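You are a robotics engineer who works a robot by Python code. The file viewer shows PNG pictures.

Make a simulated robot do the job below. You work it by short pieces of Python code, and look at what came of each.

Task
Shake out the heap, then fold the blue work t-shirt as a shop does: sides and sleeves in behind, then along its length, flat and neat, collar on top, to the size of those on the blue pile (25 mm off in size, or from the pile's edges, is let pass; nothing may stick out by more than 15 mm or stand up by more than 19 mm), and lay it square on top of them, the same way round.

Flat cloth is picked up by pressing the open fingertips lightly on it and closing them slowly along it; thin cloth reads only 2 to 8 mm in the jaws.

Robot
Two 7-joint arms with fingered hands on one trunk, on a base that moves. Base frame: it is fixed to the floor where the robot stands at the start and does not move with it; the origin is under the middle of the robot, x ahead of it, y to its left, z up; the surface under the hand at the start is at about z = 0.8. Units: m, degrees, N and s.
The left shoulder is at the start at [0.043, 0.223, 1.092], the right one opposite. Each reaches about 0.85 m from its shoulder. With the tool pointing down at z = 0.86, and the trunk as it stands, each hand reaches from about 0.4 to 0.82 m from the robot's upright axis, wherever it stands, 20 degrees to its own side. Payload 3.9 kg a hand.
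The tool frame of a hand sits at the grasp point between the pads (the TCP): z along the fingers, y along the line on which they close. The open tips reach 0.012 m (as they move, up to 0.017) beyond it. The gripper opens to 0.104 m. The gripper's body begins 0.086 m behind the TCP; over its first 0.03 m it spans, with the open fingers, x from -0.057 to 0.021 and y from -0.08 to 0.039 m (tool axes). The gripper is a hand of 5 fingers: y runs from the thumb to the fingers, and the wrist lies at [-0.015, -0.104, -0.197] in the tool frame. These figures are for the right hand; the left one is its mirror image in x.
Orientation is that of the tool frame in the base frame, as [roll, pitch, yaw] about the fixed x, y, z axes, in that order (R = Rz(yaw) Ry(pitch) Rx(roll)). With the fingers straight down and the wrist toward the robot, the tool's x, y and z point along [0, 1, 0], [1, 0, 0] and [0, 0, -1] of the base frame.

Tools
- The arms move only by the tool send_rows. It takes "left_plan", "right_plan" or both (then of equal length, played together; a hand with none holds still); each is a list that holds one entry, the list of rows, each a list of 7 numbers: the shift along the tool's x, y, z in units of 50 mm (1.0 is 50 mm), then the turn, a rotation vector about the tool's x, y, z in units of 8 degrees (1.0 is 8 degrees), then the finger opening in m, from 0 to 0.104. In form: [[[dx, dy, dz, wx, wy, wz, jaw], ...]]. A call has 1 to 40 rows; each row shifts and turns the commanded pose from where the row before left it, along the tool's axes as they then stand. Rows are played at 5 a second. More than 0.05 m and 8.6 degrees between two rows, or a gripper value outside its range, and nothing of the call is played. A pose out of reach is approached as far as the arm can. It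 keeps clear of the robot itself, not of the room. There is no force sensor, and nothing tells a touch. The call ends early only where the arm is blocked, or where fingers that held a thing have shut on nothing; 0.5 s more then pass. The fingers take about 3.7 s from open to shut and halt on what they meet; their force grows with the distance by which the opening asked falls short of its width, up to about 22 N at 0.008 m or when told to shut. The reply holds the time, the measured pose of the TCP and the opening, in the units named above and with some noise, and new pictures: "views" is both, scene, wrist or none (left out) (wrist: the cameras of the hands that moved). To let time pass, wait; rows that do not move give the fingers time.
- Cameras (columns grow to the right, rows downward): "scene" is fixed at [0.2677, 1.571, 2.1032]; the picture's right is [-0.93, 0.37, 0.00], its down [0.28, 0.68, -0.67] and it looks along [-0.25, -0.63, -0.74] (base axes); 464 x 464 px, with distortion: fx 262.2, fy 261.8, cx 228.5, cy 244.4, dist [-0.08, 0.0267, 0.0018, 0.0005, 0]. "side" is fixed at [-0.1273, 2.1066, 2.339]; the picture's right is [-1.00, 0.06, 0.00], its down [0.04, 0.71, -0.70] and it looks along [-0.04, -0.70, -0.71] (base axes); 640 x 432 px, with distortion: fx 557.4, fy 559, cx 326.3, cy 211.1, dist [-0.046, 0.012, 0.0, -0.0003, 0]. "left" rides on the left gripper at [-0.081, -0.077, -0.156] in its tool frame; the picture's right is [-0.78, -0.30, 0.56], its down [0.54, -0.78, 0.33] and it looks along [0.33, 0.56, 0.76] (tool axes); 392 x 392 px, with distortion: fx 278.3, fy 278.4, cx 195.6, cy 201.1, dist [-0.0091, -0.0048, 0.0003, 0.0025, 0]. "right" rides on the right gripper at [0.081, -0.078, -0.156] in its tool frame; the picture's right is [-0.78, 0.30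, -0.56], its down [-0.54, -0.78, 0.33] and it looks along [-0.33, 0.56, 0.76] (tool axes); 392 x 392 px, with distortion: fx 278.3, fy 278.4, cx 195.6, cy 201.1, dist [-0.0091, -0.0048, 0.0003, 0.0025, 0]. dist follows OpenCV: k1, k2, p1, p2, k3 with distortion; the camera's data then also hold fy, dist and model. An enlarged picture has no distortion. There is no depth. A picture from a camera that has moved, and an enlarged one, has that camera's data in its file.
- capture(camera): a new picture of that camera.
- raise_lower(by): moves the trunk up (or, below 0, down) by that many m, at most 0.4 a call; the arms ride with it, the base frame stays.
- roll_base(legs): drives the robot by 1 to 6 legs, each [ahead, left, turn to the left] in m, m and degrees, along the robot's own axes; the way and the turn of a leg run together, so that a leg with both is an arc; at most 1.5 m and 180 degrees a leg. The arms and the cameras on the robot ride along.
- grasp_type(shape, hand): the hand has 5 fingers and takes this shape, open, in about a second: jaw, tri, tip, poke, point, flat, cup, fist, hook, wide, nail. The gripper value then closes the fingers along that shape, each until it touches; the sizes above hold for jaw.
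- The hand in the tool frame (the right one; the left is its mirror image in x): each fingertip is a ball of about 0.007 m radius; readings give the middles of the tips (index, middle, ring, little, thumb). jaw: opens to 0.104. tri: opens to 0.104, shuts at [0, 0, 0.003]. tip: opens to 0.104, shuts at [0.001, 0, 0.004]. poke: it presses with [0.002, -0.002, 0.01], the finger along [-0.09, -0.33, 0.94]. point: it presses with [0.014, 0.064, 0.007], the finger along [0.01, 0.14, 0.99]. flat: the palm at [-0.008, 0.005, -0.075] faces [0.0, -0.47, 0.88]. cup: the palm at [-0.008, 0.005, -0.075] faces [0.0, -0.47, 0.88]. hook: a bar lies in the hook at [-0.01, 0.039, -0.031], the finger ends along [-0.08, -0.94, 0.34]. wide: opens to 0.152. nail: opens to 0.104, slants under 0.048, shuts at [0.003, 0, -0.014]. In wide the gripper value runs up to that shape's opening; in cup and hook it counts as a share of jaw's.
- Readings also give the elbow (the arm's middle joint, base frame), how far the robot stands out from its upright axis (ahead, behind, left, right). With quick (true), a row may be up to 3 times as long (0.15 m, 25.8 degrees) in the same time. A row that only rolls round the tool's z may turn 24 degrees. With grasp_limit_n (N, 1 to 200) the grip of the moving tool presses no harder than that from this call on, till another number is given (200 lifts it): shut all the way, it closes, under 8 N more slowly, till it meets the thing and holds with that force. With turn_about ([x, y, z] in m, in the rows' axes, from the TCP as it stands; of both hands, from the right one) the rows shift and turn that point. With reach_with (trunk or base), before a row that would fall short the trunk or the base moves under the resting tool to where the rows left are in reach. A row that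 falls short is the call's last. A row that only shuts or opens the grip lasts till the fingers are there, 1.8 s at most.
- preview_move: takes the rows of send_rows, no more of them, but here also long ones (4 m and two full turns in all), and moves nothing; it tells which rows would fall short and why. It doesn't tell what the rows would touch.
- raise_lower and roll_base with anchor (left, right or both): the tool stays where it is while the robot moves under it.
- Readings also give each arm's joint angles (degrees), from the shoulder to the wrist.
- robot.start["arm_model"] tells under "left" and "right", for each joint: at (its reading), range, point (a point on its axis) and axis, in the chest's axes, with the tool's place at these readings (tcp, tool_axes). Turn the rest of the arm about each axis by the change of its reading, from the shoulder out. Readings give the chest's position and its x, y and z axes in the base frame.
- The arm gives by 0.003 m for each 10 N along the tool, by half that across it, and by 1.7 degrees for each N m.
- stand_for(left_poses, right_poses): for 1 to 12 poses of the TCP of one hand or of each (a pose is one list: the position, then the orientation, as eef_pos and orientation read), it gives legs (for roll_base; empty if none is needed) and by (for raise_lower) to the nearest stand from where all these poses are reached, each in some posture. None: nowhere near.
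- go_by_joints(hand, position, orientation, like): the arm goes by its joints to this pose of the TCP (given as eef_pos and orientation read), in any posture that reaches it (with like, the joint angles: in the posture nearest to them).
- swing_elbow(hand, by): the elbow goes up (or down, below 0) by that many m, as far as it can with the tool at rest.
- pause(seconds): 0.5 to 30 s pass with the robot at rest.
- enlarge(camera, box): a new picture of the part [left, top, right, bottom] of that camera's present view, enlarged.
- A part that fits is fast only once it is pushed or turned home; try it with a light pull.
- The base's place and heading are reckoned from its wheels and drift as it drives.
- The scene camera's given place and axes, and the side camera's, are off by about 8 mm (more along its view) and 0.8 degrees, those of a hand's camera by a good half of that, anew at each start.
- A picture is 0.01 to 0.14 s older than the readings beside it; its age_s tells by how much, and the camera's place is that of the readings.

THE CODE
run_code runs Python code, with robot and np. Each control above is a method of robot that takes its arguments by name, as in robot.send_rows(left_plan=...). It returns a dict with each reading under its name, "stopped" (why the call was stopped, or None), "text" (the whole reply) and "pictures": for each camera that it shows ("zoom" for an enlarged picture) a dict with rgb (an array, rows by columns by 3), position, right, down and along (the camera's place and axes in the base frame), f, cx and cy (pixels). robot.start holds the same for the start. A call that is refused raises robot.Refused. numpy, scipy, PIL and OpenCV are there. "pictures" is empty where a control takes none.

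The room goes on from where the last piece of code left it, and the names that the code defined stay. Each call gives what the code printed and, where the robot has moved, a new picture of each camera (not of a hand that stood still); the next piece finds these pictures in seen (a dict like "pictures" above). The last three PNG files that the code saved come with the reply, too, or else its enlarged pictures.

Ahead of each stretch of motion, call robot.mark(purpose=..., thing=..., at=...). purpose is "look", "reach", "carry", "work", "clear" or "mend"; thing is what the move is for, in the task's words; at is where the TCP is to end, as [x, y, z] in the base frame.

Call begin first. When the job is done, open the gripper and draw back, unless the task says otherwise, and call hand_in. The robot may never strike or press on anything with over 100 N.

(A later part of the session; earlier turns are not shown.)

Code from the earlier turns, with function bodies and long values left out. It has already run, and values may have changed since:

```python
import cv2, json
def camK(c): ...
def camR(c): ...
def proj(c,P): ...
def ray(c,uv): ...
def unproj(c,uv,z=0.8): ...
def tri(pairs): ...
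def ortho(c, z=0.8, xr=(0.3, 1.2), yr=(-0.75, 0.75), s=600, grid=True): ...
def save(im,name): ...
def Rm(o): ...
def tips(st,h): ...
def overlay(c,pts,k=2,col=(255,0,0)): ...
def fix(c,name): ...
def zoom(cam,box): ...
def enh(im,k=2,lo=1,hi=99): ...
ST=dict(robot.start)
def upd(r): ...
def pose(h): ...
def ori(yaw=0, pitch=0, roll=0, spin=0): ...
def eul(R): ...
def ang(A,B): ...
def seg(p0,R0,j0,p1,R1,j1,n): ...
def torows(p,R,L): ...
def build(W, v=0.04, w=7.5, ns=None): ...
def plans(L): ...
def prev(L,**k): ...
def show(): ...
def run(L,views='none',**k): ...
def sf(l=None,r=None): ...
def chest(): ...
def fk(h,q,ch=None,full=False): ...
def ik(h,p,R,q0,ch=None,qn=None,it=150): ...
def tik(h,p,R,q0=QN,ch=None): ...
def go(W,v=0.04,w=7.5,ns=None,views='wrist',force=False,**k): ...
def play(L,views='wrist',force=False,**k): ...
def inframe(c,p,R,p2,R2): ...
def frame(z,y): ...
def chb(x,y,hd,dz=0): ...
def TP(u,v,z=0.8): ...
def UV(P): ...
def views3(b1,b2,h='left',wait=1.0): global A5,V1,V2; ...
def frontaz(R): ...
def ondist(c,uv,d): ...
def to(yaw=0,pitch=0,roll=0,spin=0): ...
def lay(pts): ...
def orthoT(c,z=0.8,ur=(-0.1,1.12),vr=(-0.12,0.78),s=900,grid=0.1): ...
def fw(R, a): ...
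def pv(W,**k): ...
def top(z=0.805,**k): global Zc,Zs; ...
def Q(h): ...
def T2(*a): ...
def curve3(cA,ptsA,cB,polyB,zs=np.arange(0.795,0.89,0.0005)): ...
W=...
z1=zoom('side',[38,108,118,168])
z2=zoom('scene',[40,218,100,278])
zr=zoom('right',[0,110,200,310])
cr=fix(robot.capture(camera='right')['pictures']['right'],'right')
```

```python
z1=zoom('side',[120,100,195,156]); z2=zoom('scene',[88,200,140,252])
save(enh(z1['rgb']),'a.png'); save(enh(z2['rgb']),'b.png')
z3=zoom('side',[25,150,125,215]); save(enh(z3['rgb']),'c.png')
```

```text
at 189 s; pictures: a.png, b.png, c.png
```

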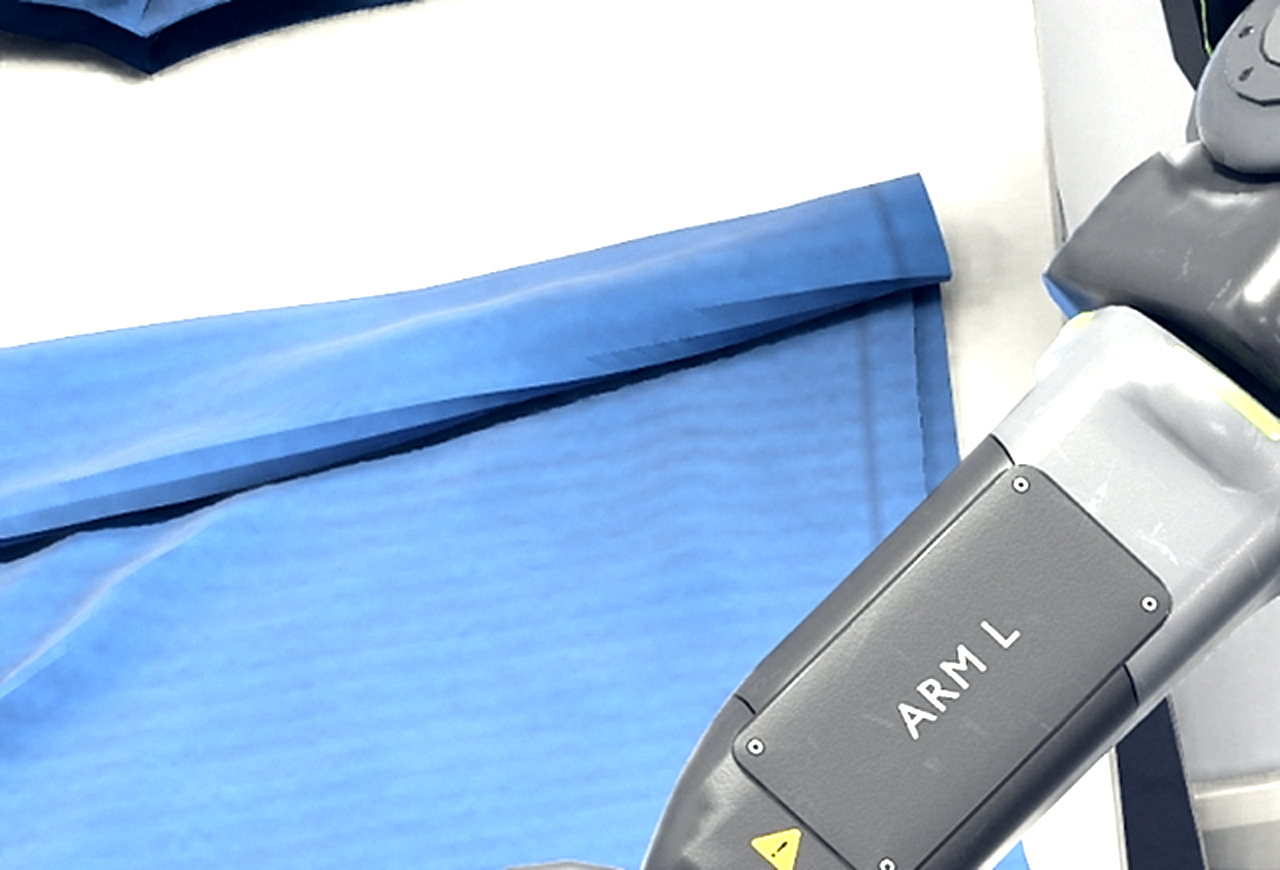

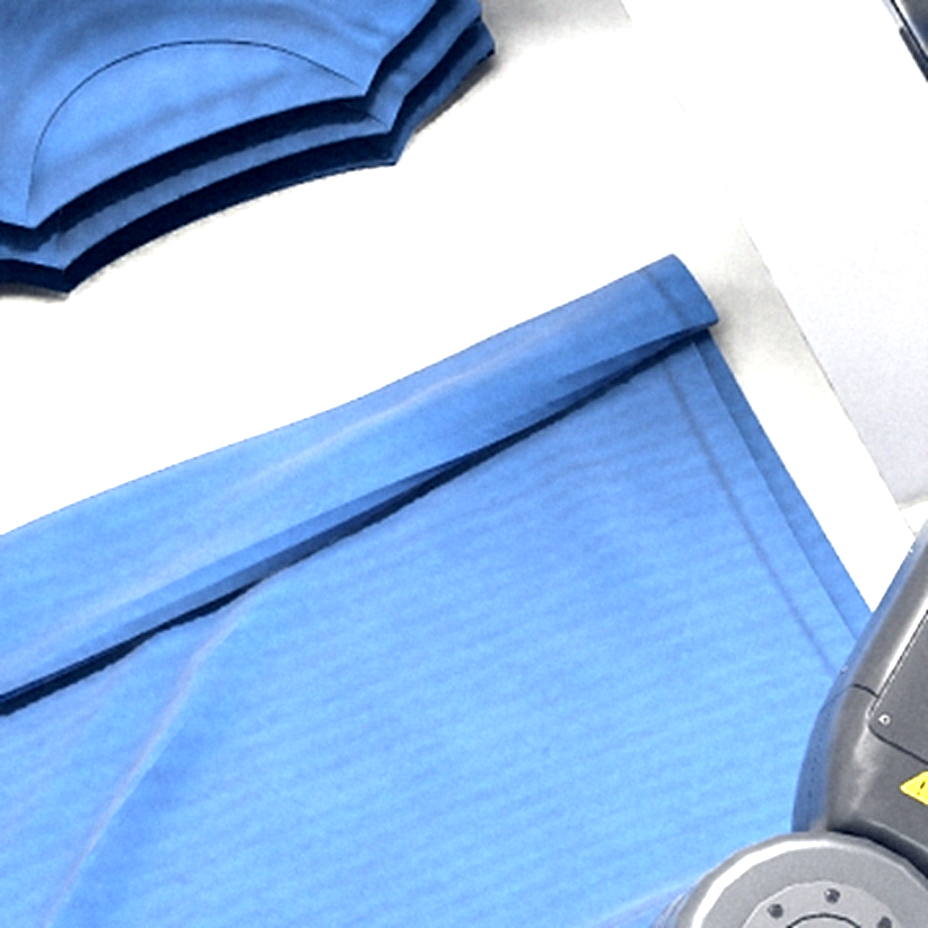

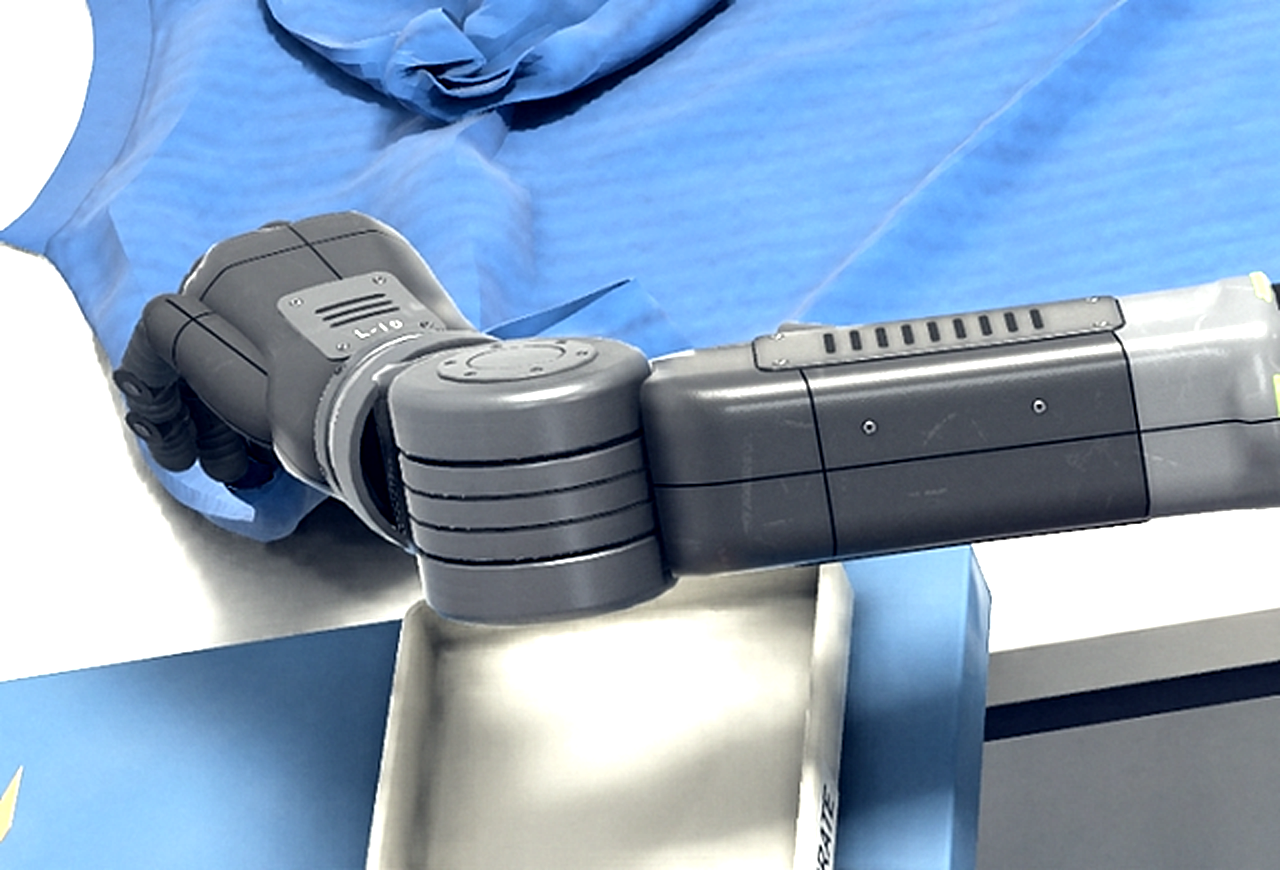

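```python
bx,by,bh=0.2111,0.0214,10.7
ql=ST['left_joint angles']; qr=ST['right_joint angles']
for dz in (0.08,0.12,0.16):
    ch=chb(bx,by,bh,dz); print('--- chest z',ch[0][2], UV(ch[0]).round(3))
    for p,R in [(TP(0.04,0.52,0.885),fw(to(-60,25),17)),(TP(0.06,0.52,0.90),fw(to(-55,10),28)),(TP(0.22,0.52,0.98),fw(to(-60,-5),30)),(TP(0.33,0.52,0.90),fw(to(-60,-10),35)),(TP(0.40,0.525,0.84),fw(to(-60,-15),42))]:
        tik('left',p,R,ql,ch)
    for p,R in [(TP(0.135,0.035,0.815),fw(to(90,-5),-5)),(TP(0.23,0.03,0.90),fw(to(90,15),-10)),(TP(0.335,0.03,0.825),fw(to(90,30),-10)),(TP(0.48,0.04,0.825),fw(to(90,0),-10))]:
        tik('right',p,R,qr,ch)
```

```text
--- chest z 1.1760000000000002 [[ 0.362 -0.186  1.176]]
left [0.85 0.46 0.88] [  77.   25.  -33.    5.  115.  -73. -116.] err 0.009 0.3 elb [0.47 0.43 1.08]
left [0.86 0.44 0.9 ] [ 61.  37. -39.  52. 106. -47. -87.] err 0.0 0.0 elb [0.4  0.47 1.03]
left [0.89 0.29 0.98] [ 73.  26. -49.  69.  63. -55. -39.] err 0.0 0.0 elb [0.46 0.43 1.06]
left [0.91 0.18 0.9 ] [ 64.   9. -48.  64.  37. -50. -29.] err 0.0 0.0 elb [0.48 0.34 1.01]
left [0.92 0.11 0.84] [ 61.  -4. -47.  50.  17. -40. -23.] err 0.0 0.0 elb [0.49 0.26 0.99]
right [0.39 0.29 0.82] [ 68.  -8. -96.  97.  57. -60.  19.] err 0.0 0.0 elb [ 0.56 -0.07  1.02]
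right [0.41 0.19 0.9 ] [ 63.  20. -84. 127.  56. -51.  18.] err 0.0 0.0 elb [ 0.57 -0.23  1.  ]
right [0.42 0.09 0.82] [ 53.  48. -95. 127.  80. -15. -28.] err 0.0 0.0 elb [ 0.5  -0.39  1.01]
right [ 0.46 -0.05  0.82] [ 67.  63. -94. 135.  81. -46. -21.] err 0.0 0.0 elb [ 0.49 -0.44  1.09]
--- chest z 1.2160000000000002 [[ 0.362 -0.186  1.216]]
left [0.85 0.46 0.88] [  74.   23.  -31.    3.  116.  -72. -120.] err 0.021 0.5 elb [0.47 0.42 1.11]
left [0.86 0.44 0.9 ] [ 59.  34. -37.  46. 108. -46. -95.] err 0.0 0.0 elb [0.41 0.46 1.05]
left [0.89 0.29 0.98] [ 69.  25. -49.  68.  62. -51. -41.] err 0.0 0.0 elb [0.46 0.42 1.08]
left [0.91 0.18 0.9 ] [ 61.   8. -47.  60.  36. -46. -32.] err 0.0 0.0 elb [0.48 0.33 1.03]
left [0.92 0.11 0.84] [ 59.  -7. -45.  43.  14. -33. -25.] err 0.0 0.0 elb [0.48 0.25 1.02]
right [0.39 0.29 0.82] [ 63.  -8. -97.  93.  53. -57.  16.] err 0.0 0.0 elb [ 0.55 -0.08  1.03]
right [0.41 0.19 0.9 ] [ 58.  21. -86. 123.  53. -48.  13.] err 0.0 0.0 elb [ 0.56 -0.24  1.02]
right [0.42 0.09 0.82] [ 43.  47. -88. 120.  90. -18. -45.] err 0.0 0.0 elb [ 0.48 -0.38  1.02]
right [ 0.46 -0.05  0.82] [ 63.  60. -97. 130.  77. -42. -24.] err 0.0 0.0 elb [ 0.49 -0.43  1.11]
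--- chest z 1.256 [[ 0.362 -0.186  1.256]]
left [0.85 0.46 0.88] [  66.   25.  -30.   13.  117.  -68. -119.] err 0.035 0.9 elb [0.45 0.43 1.11]
left [0.86 0.44 0.9 ] [  58.   30.  -35.   38.  111.  -47. -104.] err 0.0 0.0 elb [0.42 0.44 1.08]
left [0.89 0.29 0.98] [ 65.  24. -49.  66.  62. -47. -44.] err 0.0 0.0 elb [0.45 0.42 1.1 ]
left [0.91 0.18 0.9 ] [ 58.   6. -46.  55.  35. -40. -36.] err 0.0 0.0 elb [0.47 0.32 1.06]
left [0.92 0.11 0.84] [ 59. -10. -44.  32.  14. -25. -27.] err 0.0 0.0 elb [0.48 0.23 1.07]
right [0.39 0.29 0.82] [ 58.  -7. -99.  88.  51. -54.  12.] err 0.0 0.0 elb [ 0.53 -0.08  1.05]
right [0.41 0.19 0.9 ] [ 53.  21. -88. 119.  51. -44.   8.] err 0.0 0.0 elb [ 0.54 -0.25  1.04]
right [0.42 0.09 0.82] [ 32.  44. -79. 113.  97. -23. -59.] err 0.0 0.0 elb [ 0.44 -0.38  1.03]
right [ 0.46 -0.05  0.82] [  60.   58. -100.  124.   76.  -38.  -27.] err 0.0 0.0 elb [ 0.49 -0.42  1.13]
at 189 s; pictures: none, as the robot has not moved
```

```python
robot.mark(purpose='reach',thing='blue work t-shirt: right hem corner',at=TP(0.49,0.06,0.90).tolist())
r=go({'left':[(TP(0.06,0.52,0.90),fw(to(-55,10),28),0)],'right':[(TP(0.49,0.28,0.93),fw(to(80,0),8),0.05)]},v=0.045,views='none')
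r=upd(robot.raise_lower(by=0.17,anchor='both')); show(); print(r['text'][:300])
pv({'right':[(TP(0.49,0.06,0.90),fw(to(90,0),-10),0.05),(TP(0.48,0.04,0.82),fw(to(90,0),-10),0.05)]})
```

```text
left [0.8582, 0.4431, 0.9014] [153.1, -22.6, 48.4] w 0.0032 elb [0.404, 0.511, 0.952] q [72.2, 45.5, -41.5, 67.0, 99.5, -51.3, -66.3]
right [0.6981, -0.022, 0.9294] [178.4, 8.0, 179.9] w 0.0493 elb [0.564, -0.396, 1.033] q [93.3, 53.0, -67.4, 112.4, 100.0, -68.8, -23.3]
t 191.5 base [0.2111, 0.0213, 10.7] chest [0.2335, 0.0249, 1.055] [0.9688, 0.1793, -0.1713] trunk [-0.173, 0.218] stopped None
left [0.8585, 0.4425, 0.9005] [153.1, -22.7, 48.5] w 0.0032 elb [0.425, 0.42, 1.093] q [60.7, 25.6, -36.5, 24.5, 111.6, -50.8, -108.2]
right [0.6976, -0.0224, 0.9287] [178.5, 7.9, 179.9] w 0.0493 elb [0.521, -0.387, 1.149] q [69.3, 48.8, -79.9, 100.2, 90.8, -49.8, -37.8]
t 194.8 base [0.2111, 0.0213, 10.7] chest [0.1881, 0.0162, 1.2288] [0.9832, 0.182, -0.0117] trunk [-0.343, 0.048] stopped None
t: 194.8
left_eef_pos: [0.8585, 0.4425, 0.9005]
left_orientation: [153.1, -22.7, 48.5]
left_gripper_width: 0.0032
left_shape: jaw
left_fingertips: [[-0.0058, 0.0124, 0.0049], [0.0112, 0.0073, 0.0018], [0.0267, 0.0043, 0.0004], [0.043, 0.0062, -0.0125], [-0.0027, -0.0002, 0.0001]]
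left_joint angles: 
['every row is in reach']
at 195 s; pictures: scene, right, left, side
```

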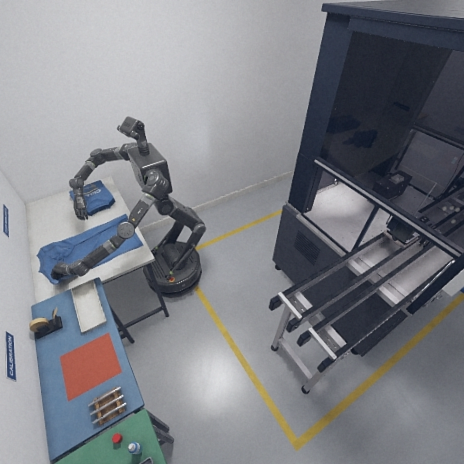

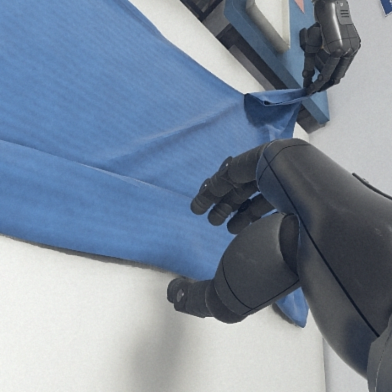

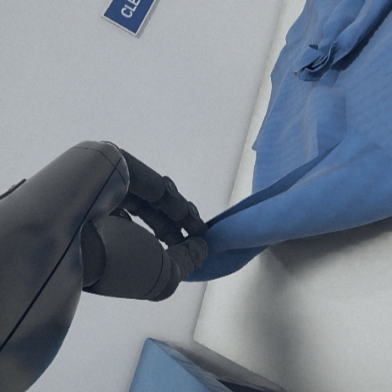

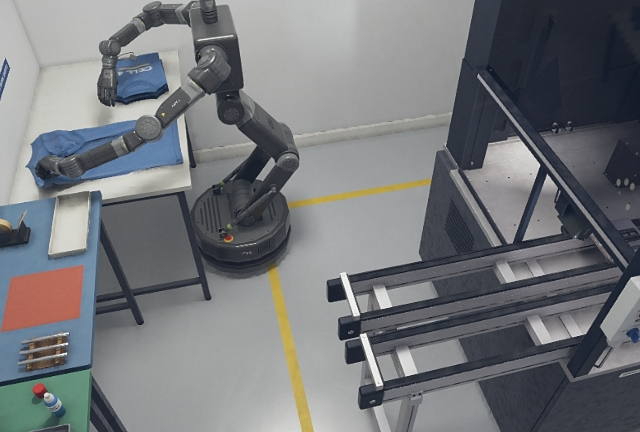

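```python
r=go({'right':[(TP(0.485,0.05,0.872),fw(to(90,5),0),0.05)]},v=0.045,views='none')
top(ur=(-0.1,0.8),s=850)
cr=fix(robot.capture(camera='right')['pictures']['right'],'right'); zr=zoom('right',[30,130,250,350]); save(np.hstack([enh(cr['rgb']),enh(zr['rgb'])]),'c.png')
```

```text
left [0.8574, 0.4427, 0.9008] [153.2, -22.6, 48.4] w 0.0032 elb [0.425, 0.42, 1.094] q [60.7, 25.5, -36.4, 24.2, 111.6, -50.9, -108.4]
right [0.4717, -0.0557, 0.8724] [175.0, 0.2, -169.7] w 0.0493 elb [0.44, -0.458, 1.137] q [53.6, 65.3, -87.7, 131.7, 78.1, -39.2, -31.9]
t 197.2 base [0.2111, 0.0213, 10.7] chest [0.1871, 0.0158, 1.2294] [0.9832, 0.182, -0.0107] trunk [-0.343, 0.048] stopped None
at 197 s; pictures: scene, right, side, a.png, b.png, c.png
```

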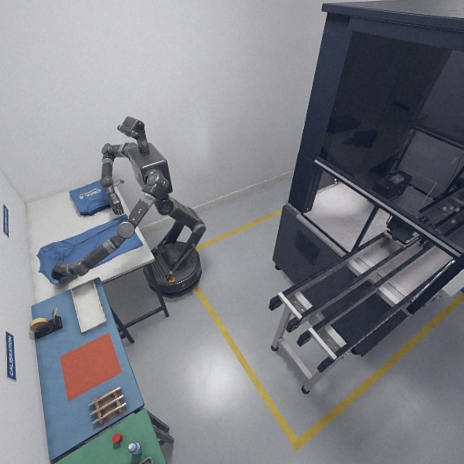

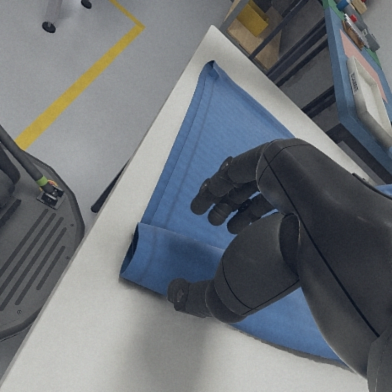

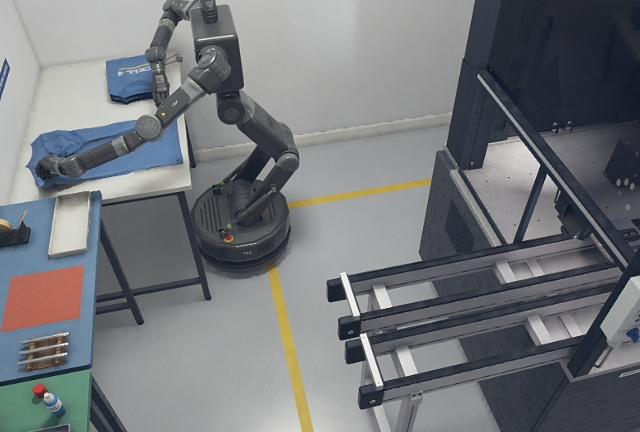

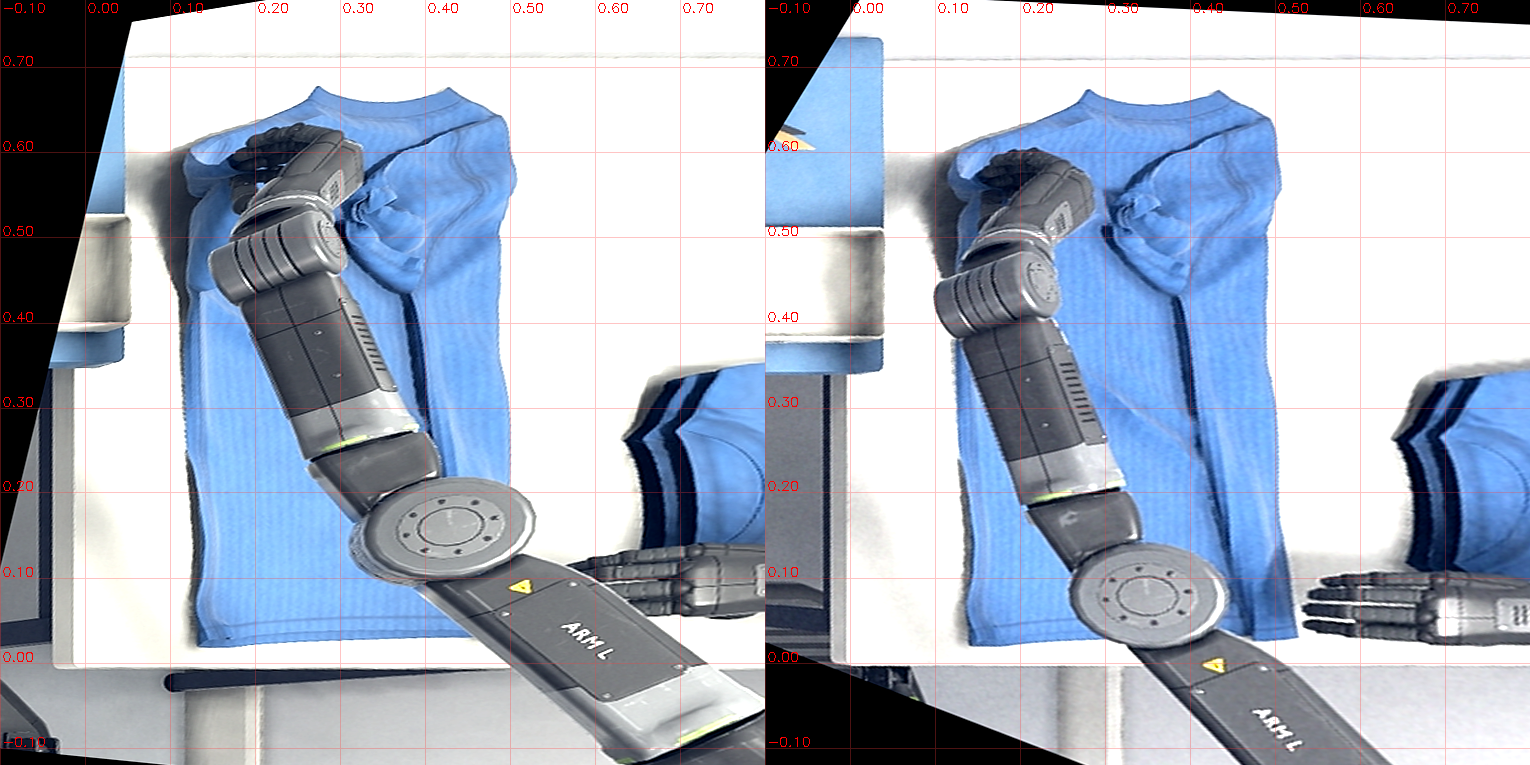

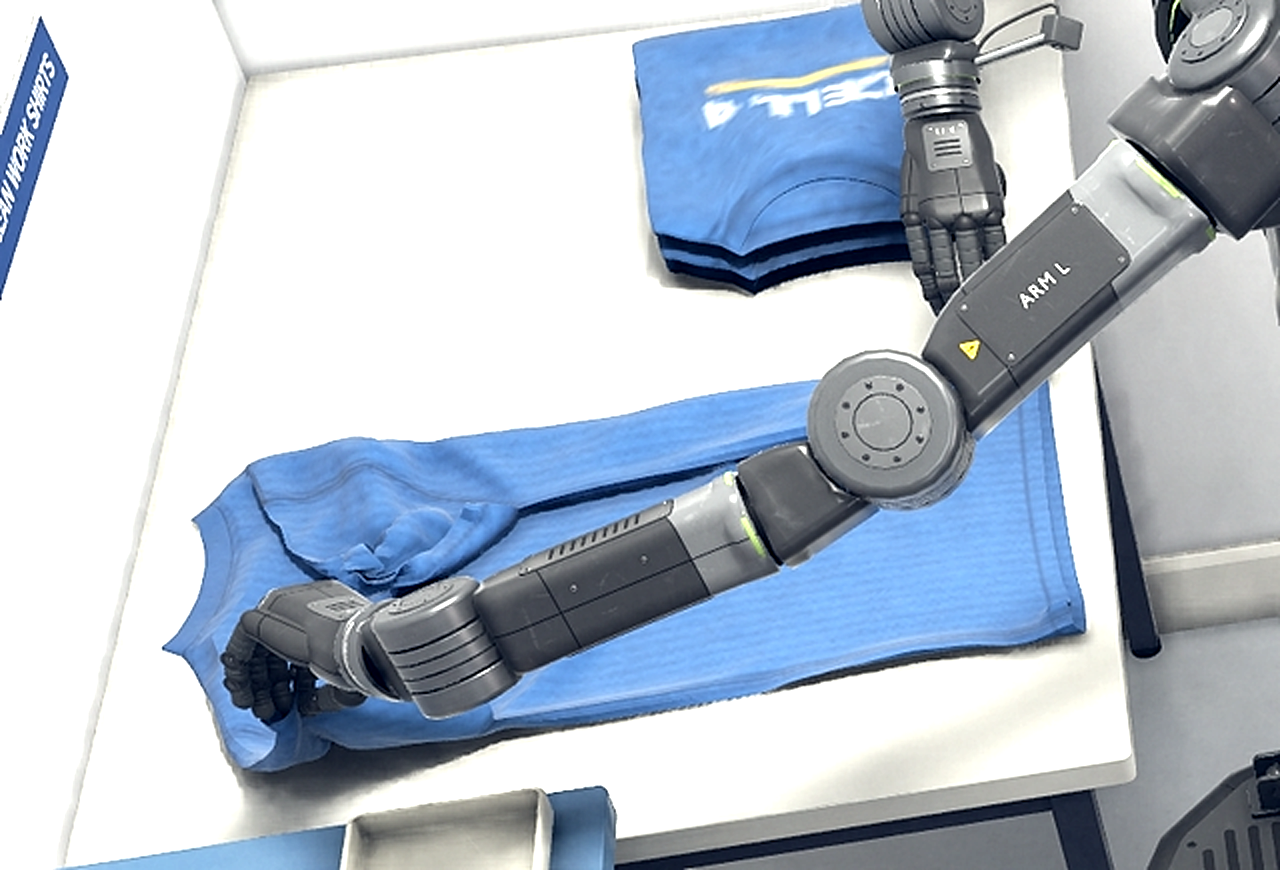

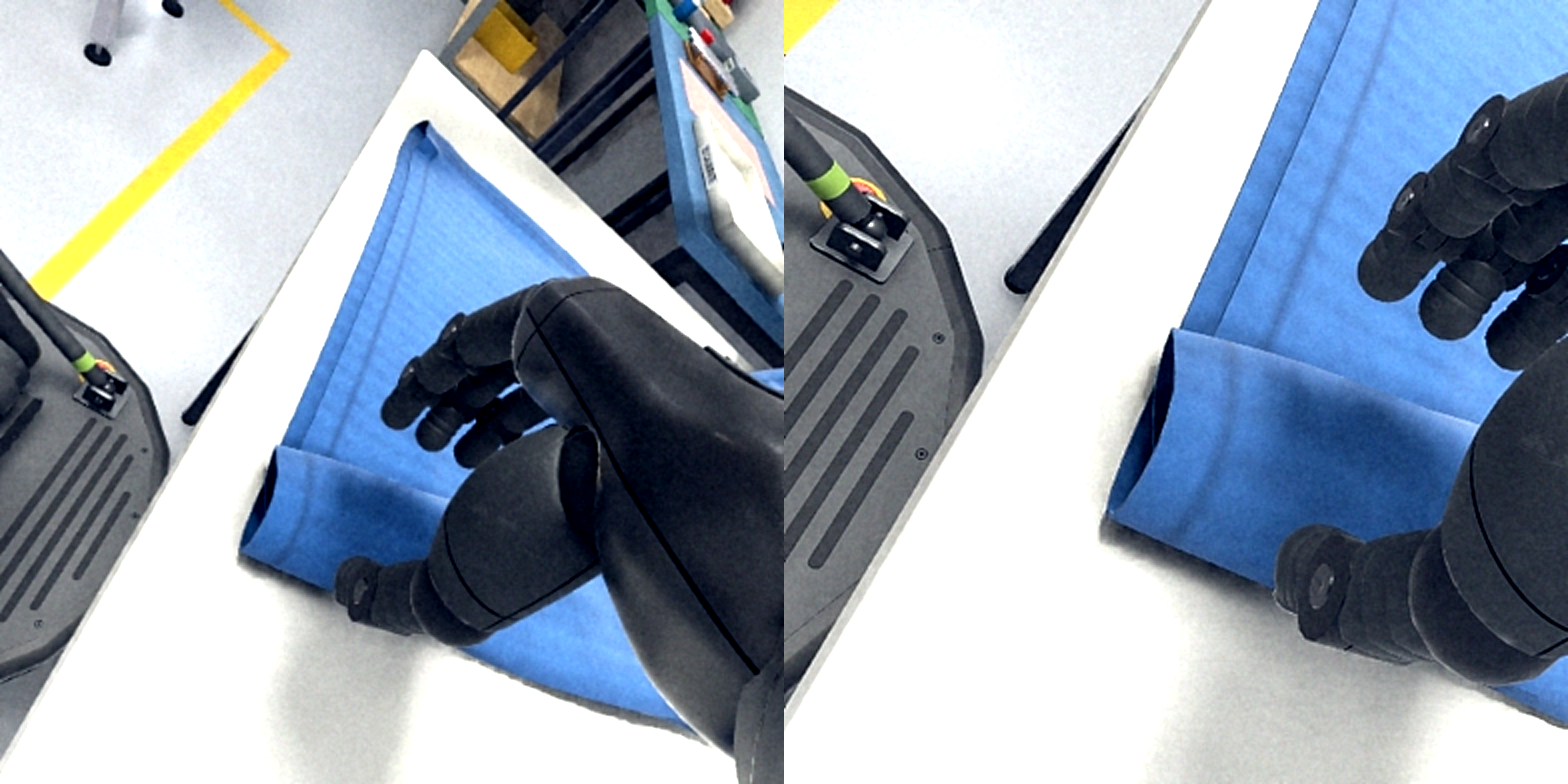

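```python
zr2=zoom('right',[100,212,172,288])
im=zr2['rgb'].astype(float)/255; im=np.clip((im/np.percentile(im,70))**0.55,0,1); im=cv2.resize((im*255).astype(np.uint8),None,fx=2.2,fy=2.2,interpolation=cv2.INTER_CUBIC); save(im,'a.png')
zl=zoom('right',[180,45,250,115]); save(enh(zl['rgb']),'b.png')
print(UV(unproj(cr,np.array([275,446])/2,0.812)),UV(unproj(cr,np.array([239,553])/2,0.81)),UV(unproj(cr,np.array([428,121])/2,0.81)))
T2((cr,(275,446)),(z2,(718,321)),(z1,(951,279)))
save(orthoT(cr,0.81,ur=(0.05,0.6),vr=(-0.03,0.25),s=2200,grid=0.05),'c.png')
```

```text
[[0.45151419 0.02110201 0.812     ]] [[0.49935063 0.02691364 0.81      ]] [[0.12068723 0.01948757 0.81      ]]
[0.454 0.024 0.816] [array([3.5, 2.6]), array([4.8, 1.7]), array([ 0.6, -2.9])]
at 197 s; pictures: a.png, b.png, c.png
```

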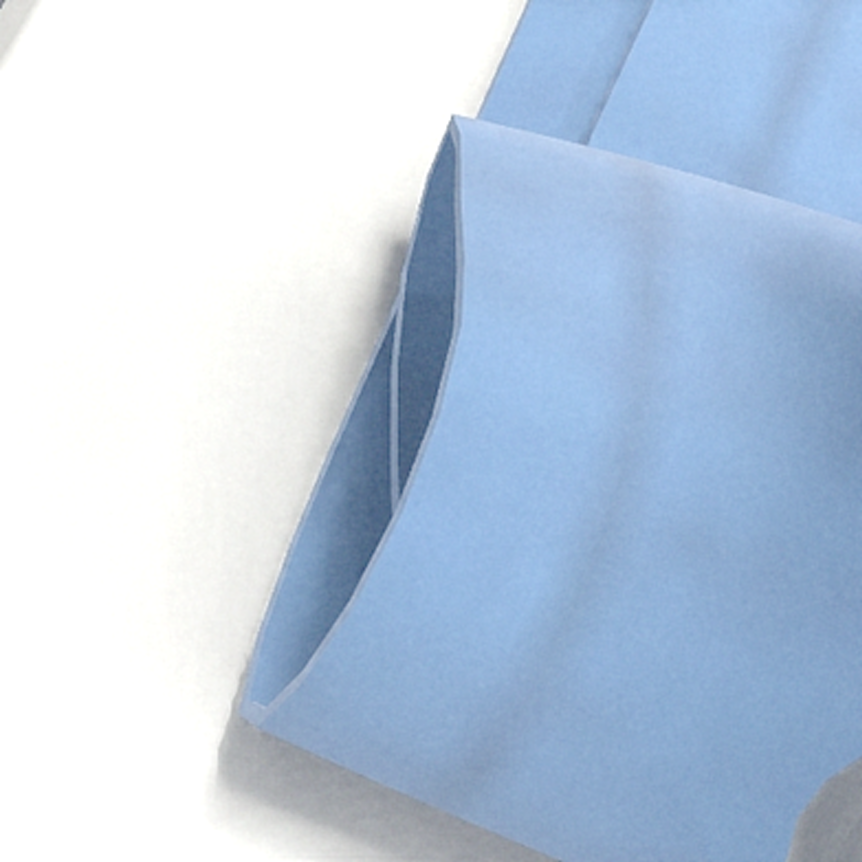

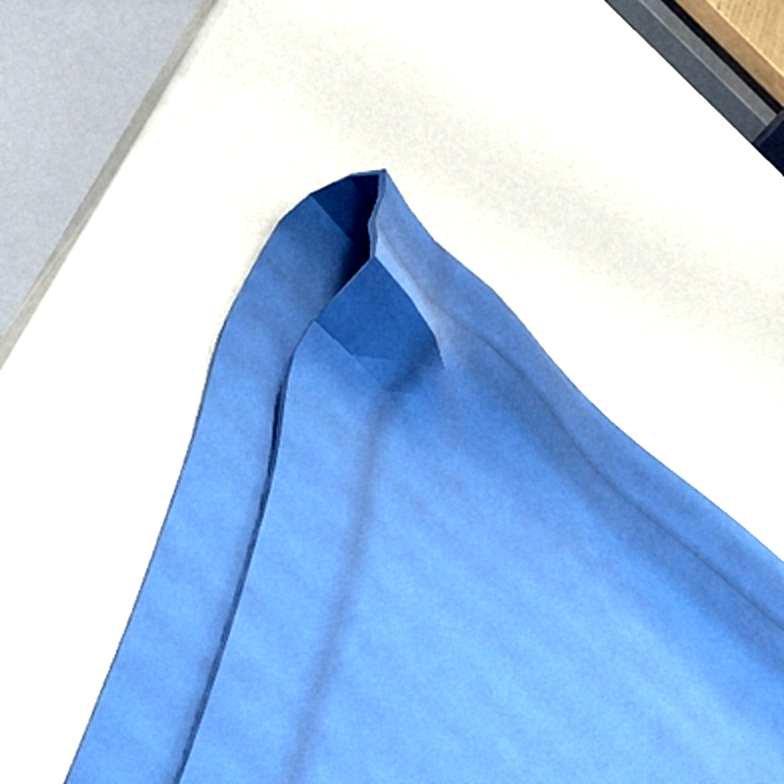

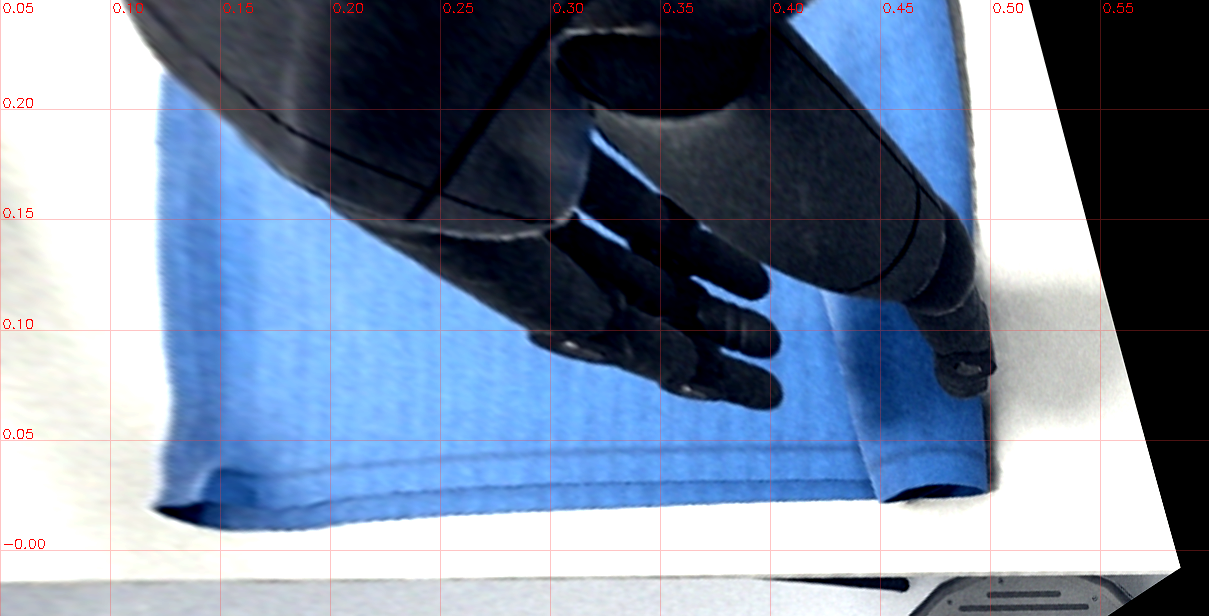

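```python
Rr=fw(to(90,-3),0)
Wfold={'right':[(TP(0.17,0.04,0.872),fw(to(90,6),0),0),(TP(0.235,0.037,0.90),fw(to(90,15),0),0),(TP(0.29,0.036,0.868),fw(to(90,25),0),0),(TP(0.312,0.036,0.826),fw(to(90,32),0),0)],
 'left':[(TP(0.10,0.525,0.94),fw(to(-55,5),31),0),(TP(0.215,0.54,0.985),fw(to(-58,-5),36),0),(TP(0.335,0.535,0.925),fw(to(-58,-10),42),0),(TP(0.385,0.527,0.85),fw(to(-58,-12),47),0)]}
Wt={'right':[(TP(0.138,0.04,0.86),Rr,0.04),(TP(0.138,0.04,0.8145),Rr,0.04)]+Wfold['right'],'left':[None,None]+Wfold['left']}
pv(Wt,v=0.045)
robot.mark(purpose='reach',thing='blue work t-shirt: left hem corner',at=TP(0.138,0.04,0.8145).tolist())
r=go({'right':[(TP(0.20,0.042,0.872),Rr,0.042),(TP(0.138,0.04,0.848),Rr,0.042)]},v=0.045,views='none')
print(UV(tips(ST,'right')).round(3))
cr=fix(robot.capture(camera='right')['pictures']['right'],'right'); z1=zoom('side',[140,135,200,180]); save(enh(z1['rgb']),'a.png'); save(enh(cr['rgb']),'c.png')
```

```text
['every row is in reach']
left [0.858, 0.4434, 0.9008] [153.1, -22.6, 48.4] w 0.0032 elb [0.424, 0.421, 1.092] q [60.5, 25.8, -36.7, 25.2, 111.4, -50.6, -107.7]
right [0.3989, 0.2835, 0.8475] [-176.8, -0.3, -169.6] w 0.0421 elb [0.509, -0.1, 1.031] q [52.9, -5.5, -89.6, 94.3, 48.2, -62.6, 8.6]
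t 199.6 base [0.2111, 0.0213, 10.7] chest [0.1873, 0.0183, 1.2286] [0.9832, 0.182, -0.0115] trunk [-0.343, 0.048] stopped None
[[0.109 0.033 0.842]
 [0.11  0.05  0.842]
 [0.108 0.067 0.846]
 [0.106 0.082 0.858]
 [0.167 0.04  0.846]]
at 200 s; pictures: scene, right, side, a.png, c.png
```

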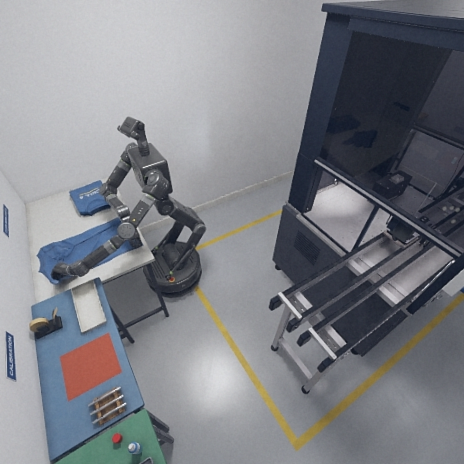

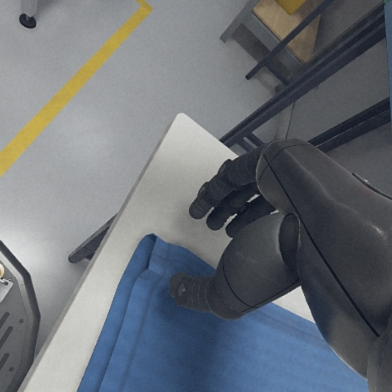

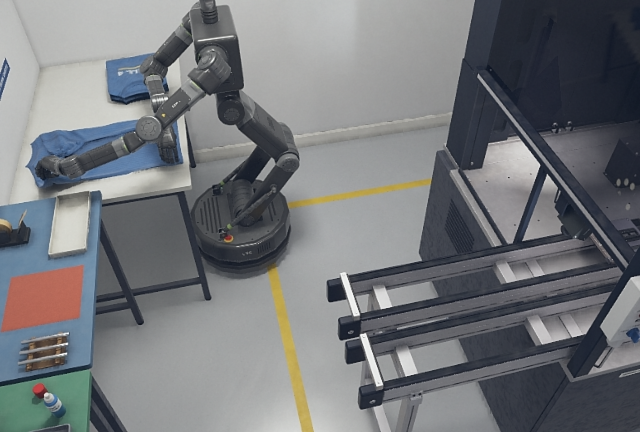

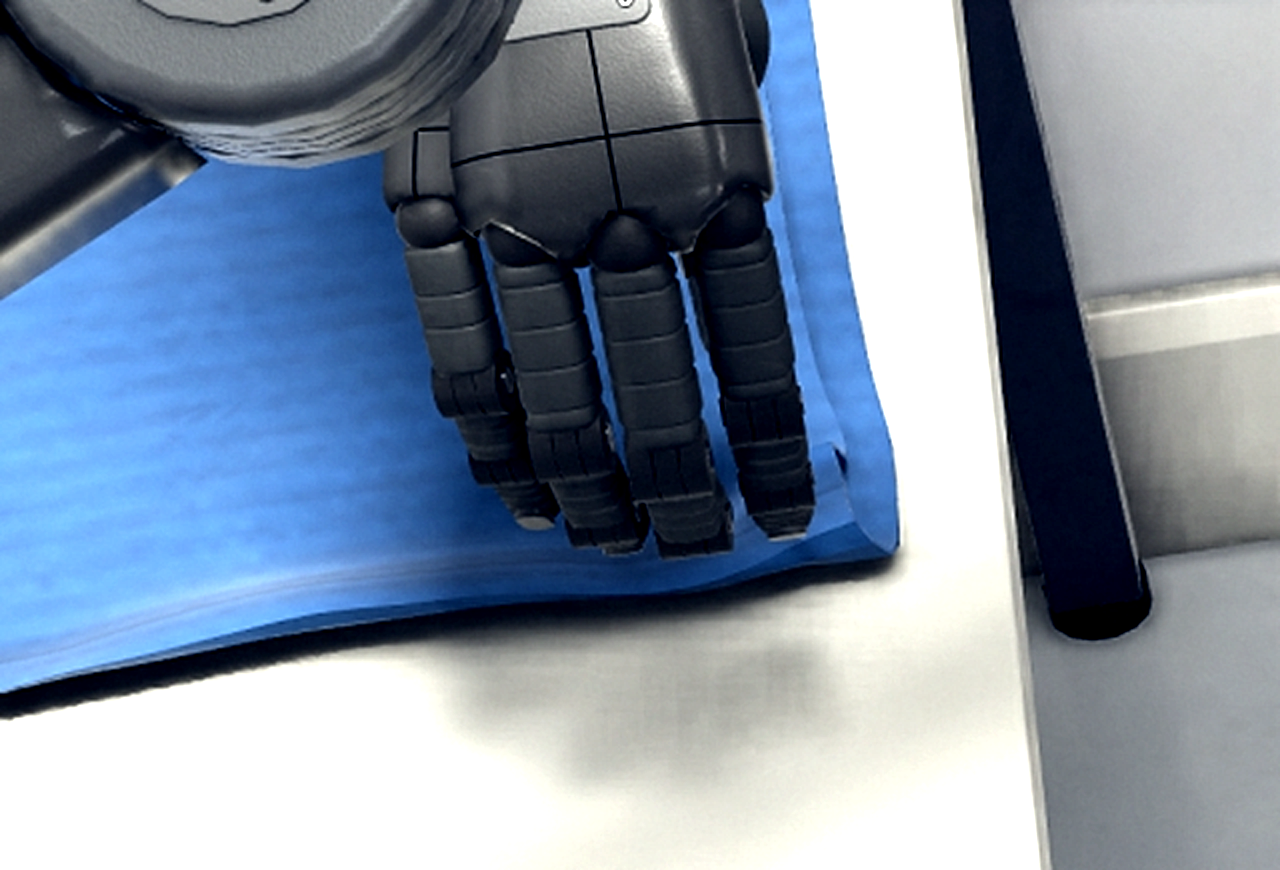

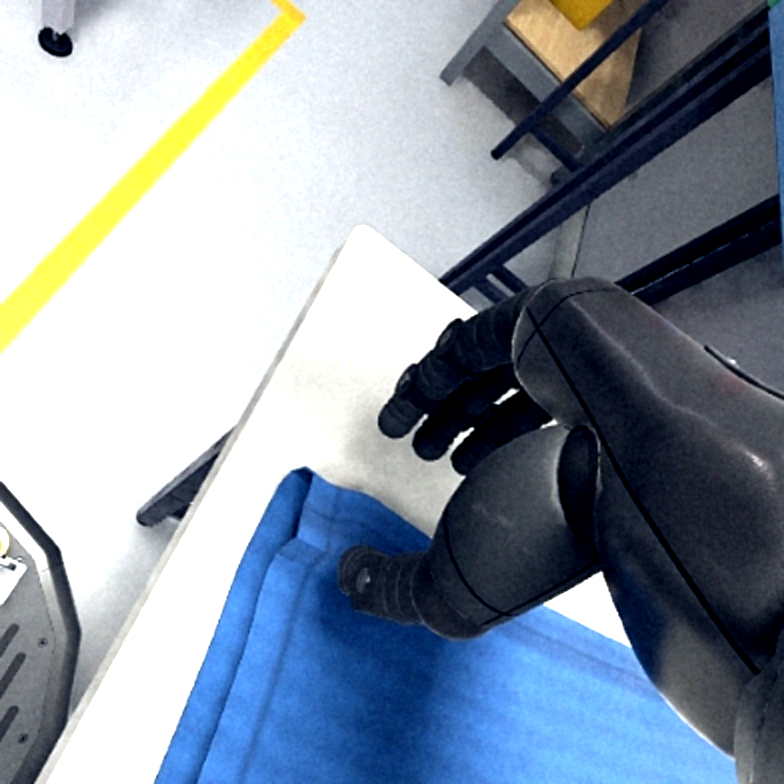

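```python
print(UV(unproj(cr,np.array([[308,468],[370,495],[430,535]])/2,0.81)).round(3))
Rr=fw(to(90,1),0)
robot.mark(purpose='work',thing='blue work t-shirt: fold left side in',at=TP(0.312,0.036,0.826).tolist())
r=go({'right':[(TP(0.137,0.038,0.8135),Rr,0.042),(TP(0.142,0.038,0.8135),Rr,0.02),(TP(0.145,0.038,0.8135),Rr,0.0),(None,None,0),(TP(0.15,0.039,0.838),fw(to(90,3),0),0)]},v=0.02,ns=[2,4,4,1,2],views='none')
cr=fix(robot.capture(camera='right')['pictures']['right'],'right'); z1=zoom('side',[130,125,205,180]); save(enh(z1['rgb']),'a.png'); zr=zoom('right',[90,130,290,330]); save(enh(zr['rgb']),'c.png')
```

```text
[[0.126 0.018 0.81 ]
 [0.122 0.047 0.81 ]
 [0.123 0.081 0.81 ]]
left [0.8578, 0.4435, 0.9009] [153.1, -22.6, 48.4] w 0.0032 elb [0.424, 0.421, 1.093] q [60.5, 25.8, -36.6, 25.1, 111.5, -50.7, -107.8]
right [0.4008, 0.2713, 0.8382] [177.0, 0.2, -170.1] w 0.0032 elb [0.505, -0.135, 1.013] q [49.4, 0.6, -89.6, 99.1, 43.6, -56.1, 8.1]
t 203.2 base [0.2111, 0.0213, 10.7] chest [0.1873, 0.0181, 1.2286] [0.9832, 0.182, -0.0114] trunk [-0.343, 0.048] stopped None
at 203 s; pictures: scene, right, side, a.png, c.png
```

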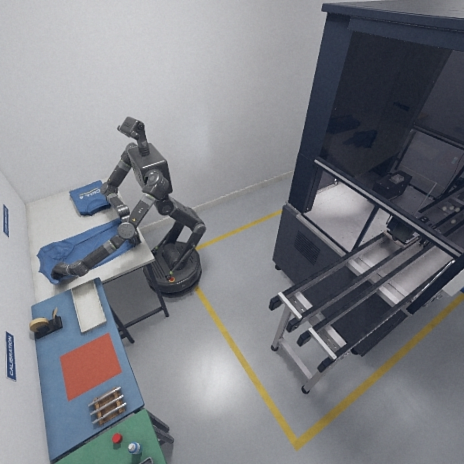

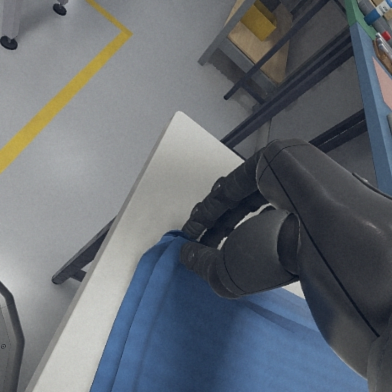

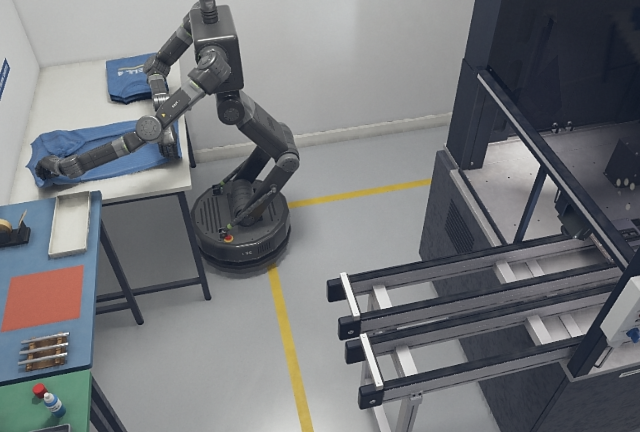

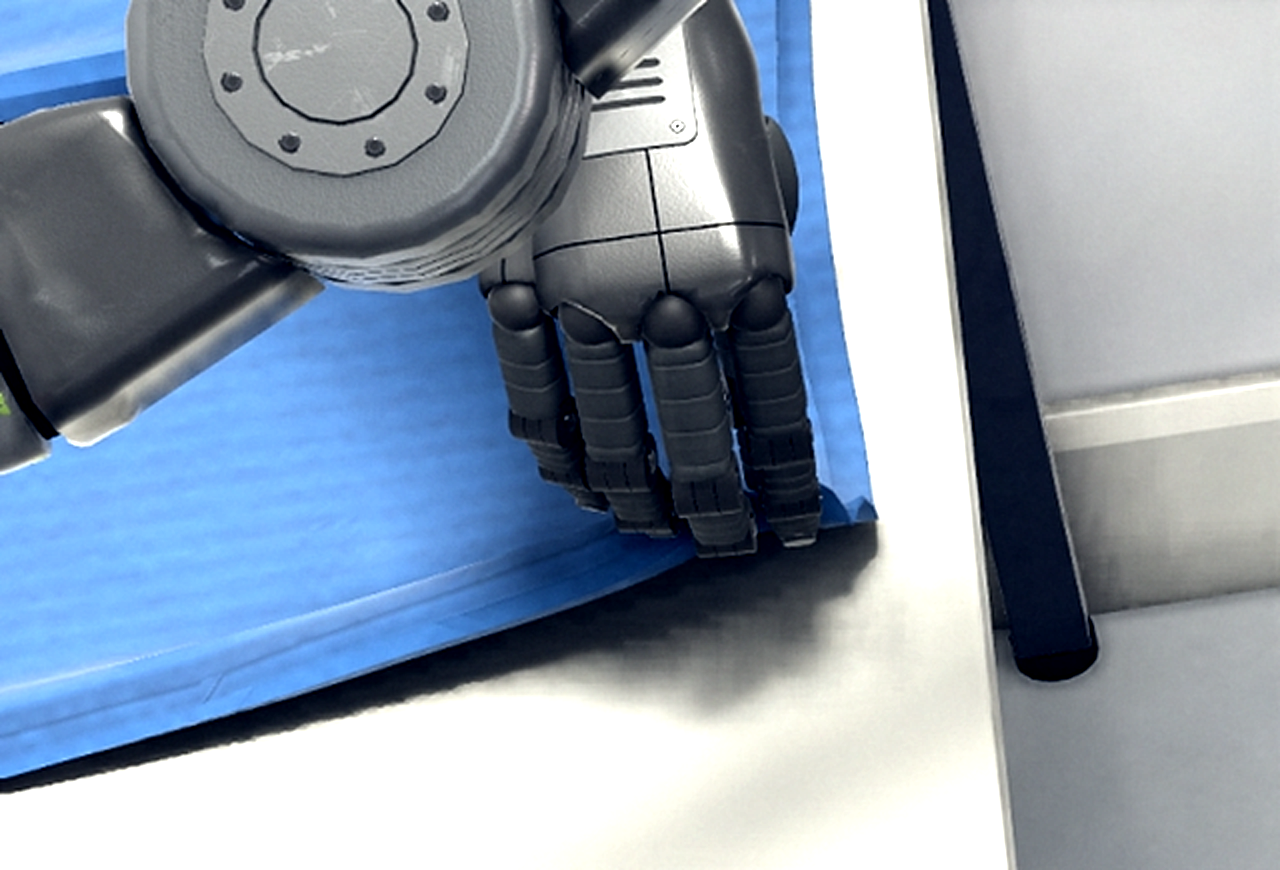

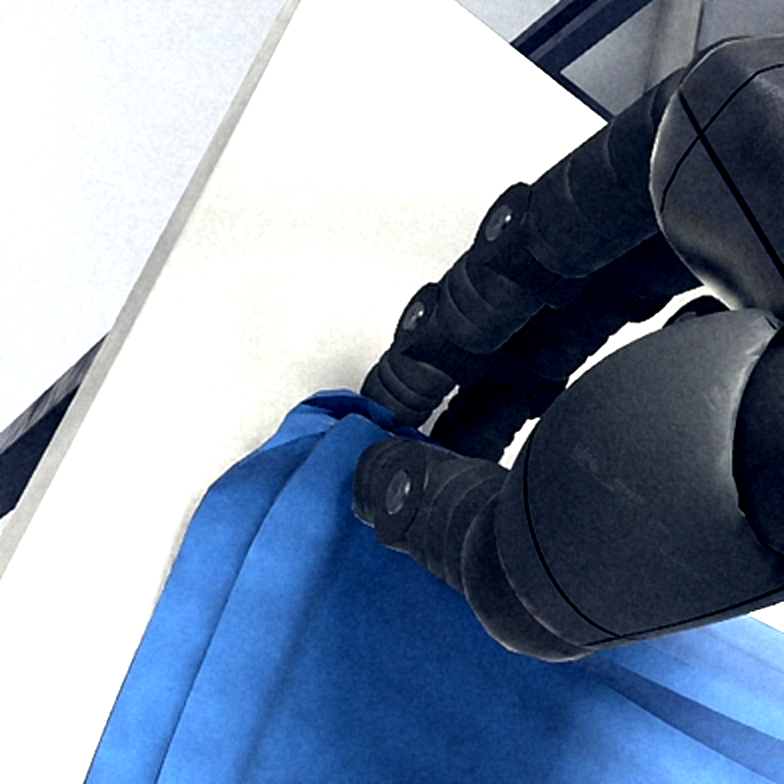

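```python
W={'right':[(TP(0.172,0.04,0.874),fw(to(90,8),0),0),(TP(0.235,0.037,0.905),fw(to(90,16),0),0),(TP(0.292,0.036,0.872),fw(to(90,26),0),0)],
 'left':[(TP(0.10,0.525,0.94),fw(to(-55,5),31),0),(TP(0.215,0.537,0.982),fw(to(-58,-5),36),0),(TP(0.33,0.533,0.925),fw(to(-58,-10),42),0)]}
r=go(W,v=0.032,views='none')
top(ur=(-0.1,0.8),s=850)
```

```text
left [0.9186, 0.1811, 0.9243] [164.6, -34.7, 50.3] w 0.0032 elb [0.469, 0.333, 1.092] q [64.3, 9.7, -65.8, 50.8, 40.8, -29.0, -21.0]
right [0.4229, 0.131, 0.8719] [154.1, -0.2, -169.9] w 0.0021 elb [0.488, -0.344, 1.037] q [45.5, 37.9, -89.6, 122.6, 53.3, -23.9, -8.9]
t 206.6 base [0.2111, 0.0213, 10.7] chest [0.1877, 0.0155, 1.2284] [0.9832, 0.182, -0.0115] trunk [-0.343, 0.048] stopped None
at 207 s; pictures: scene, right, left, side, a.png, b.png
```

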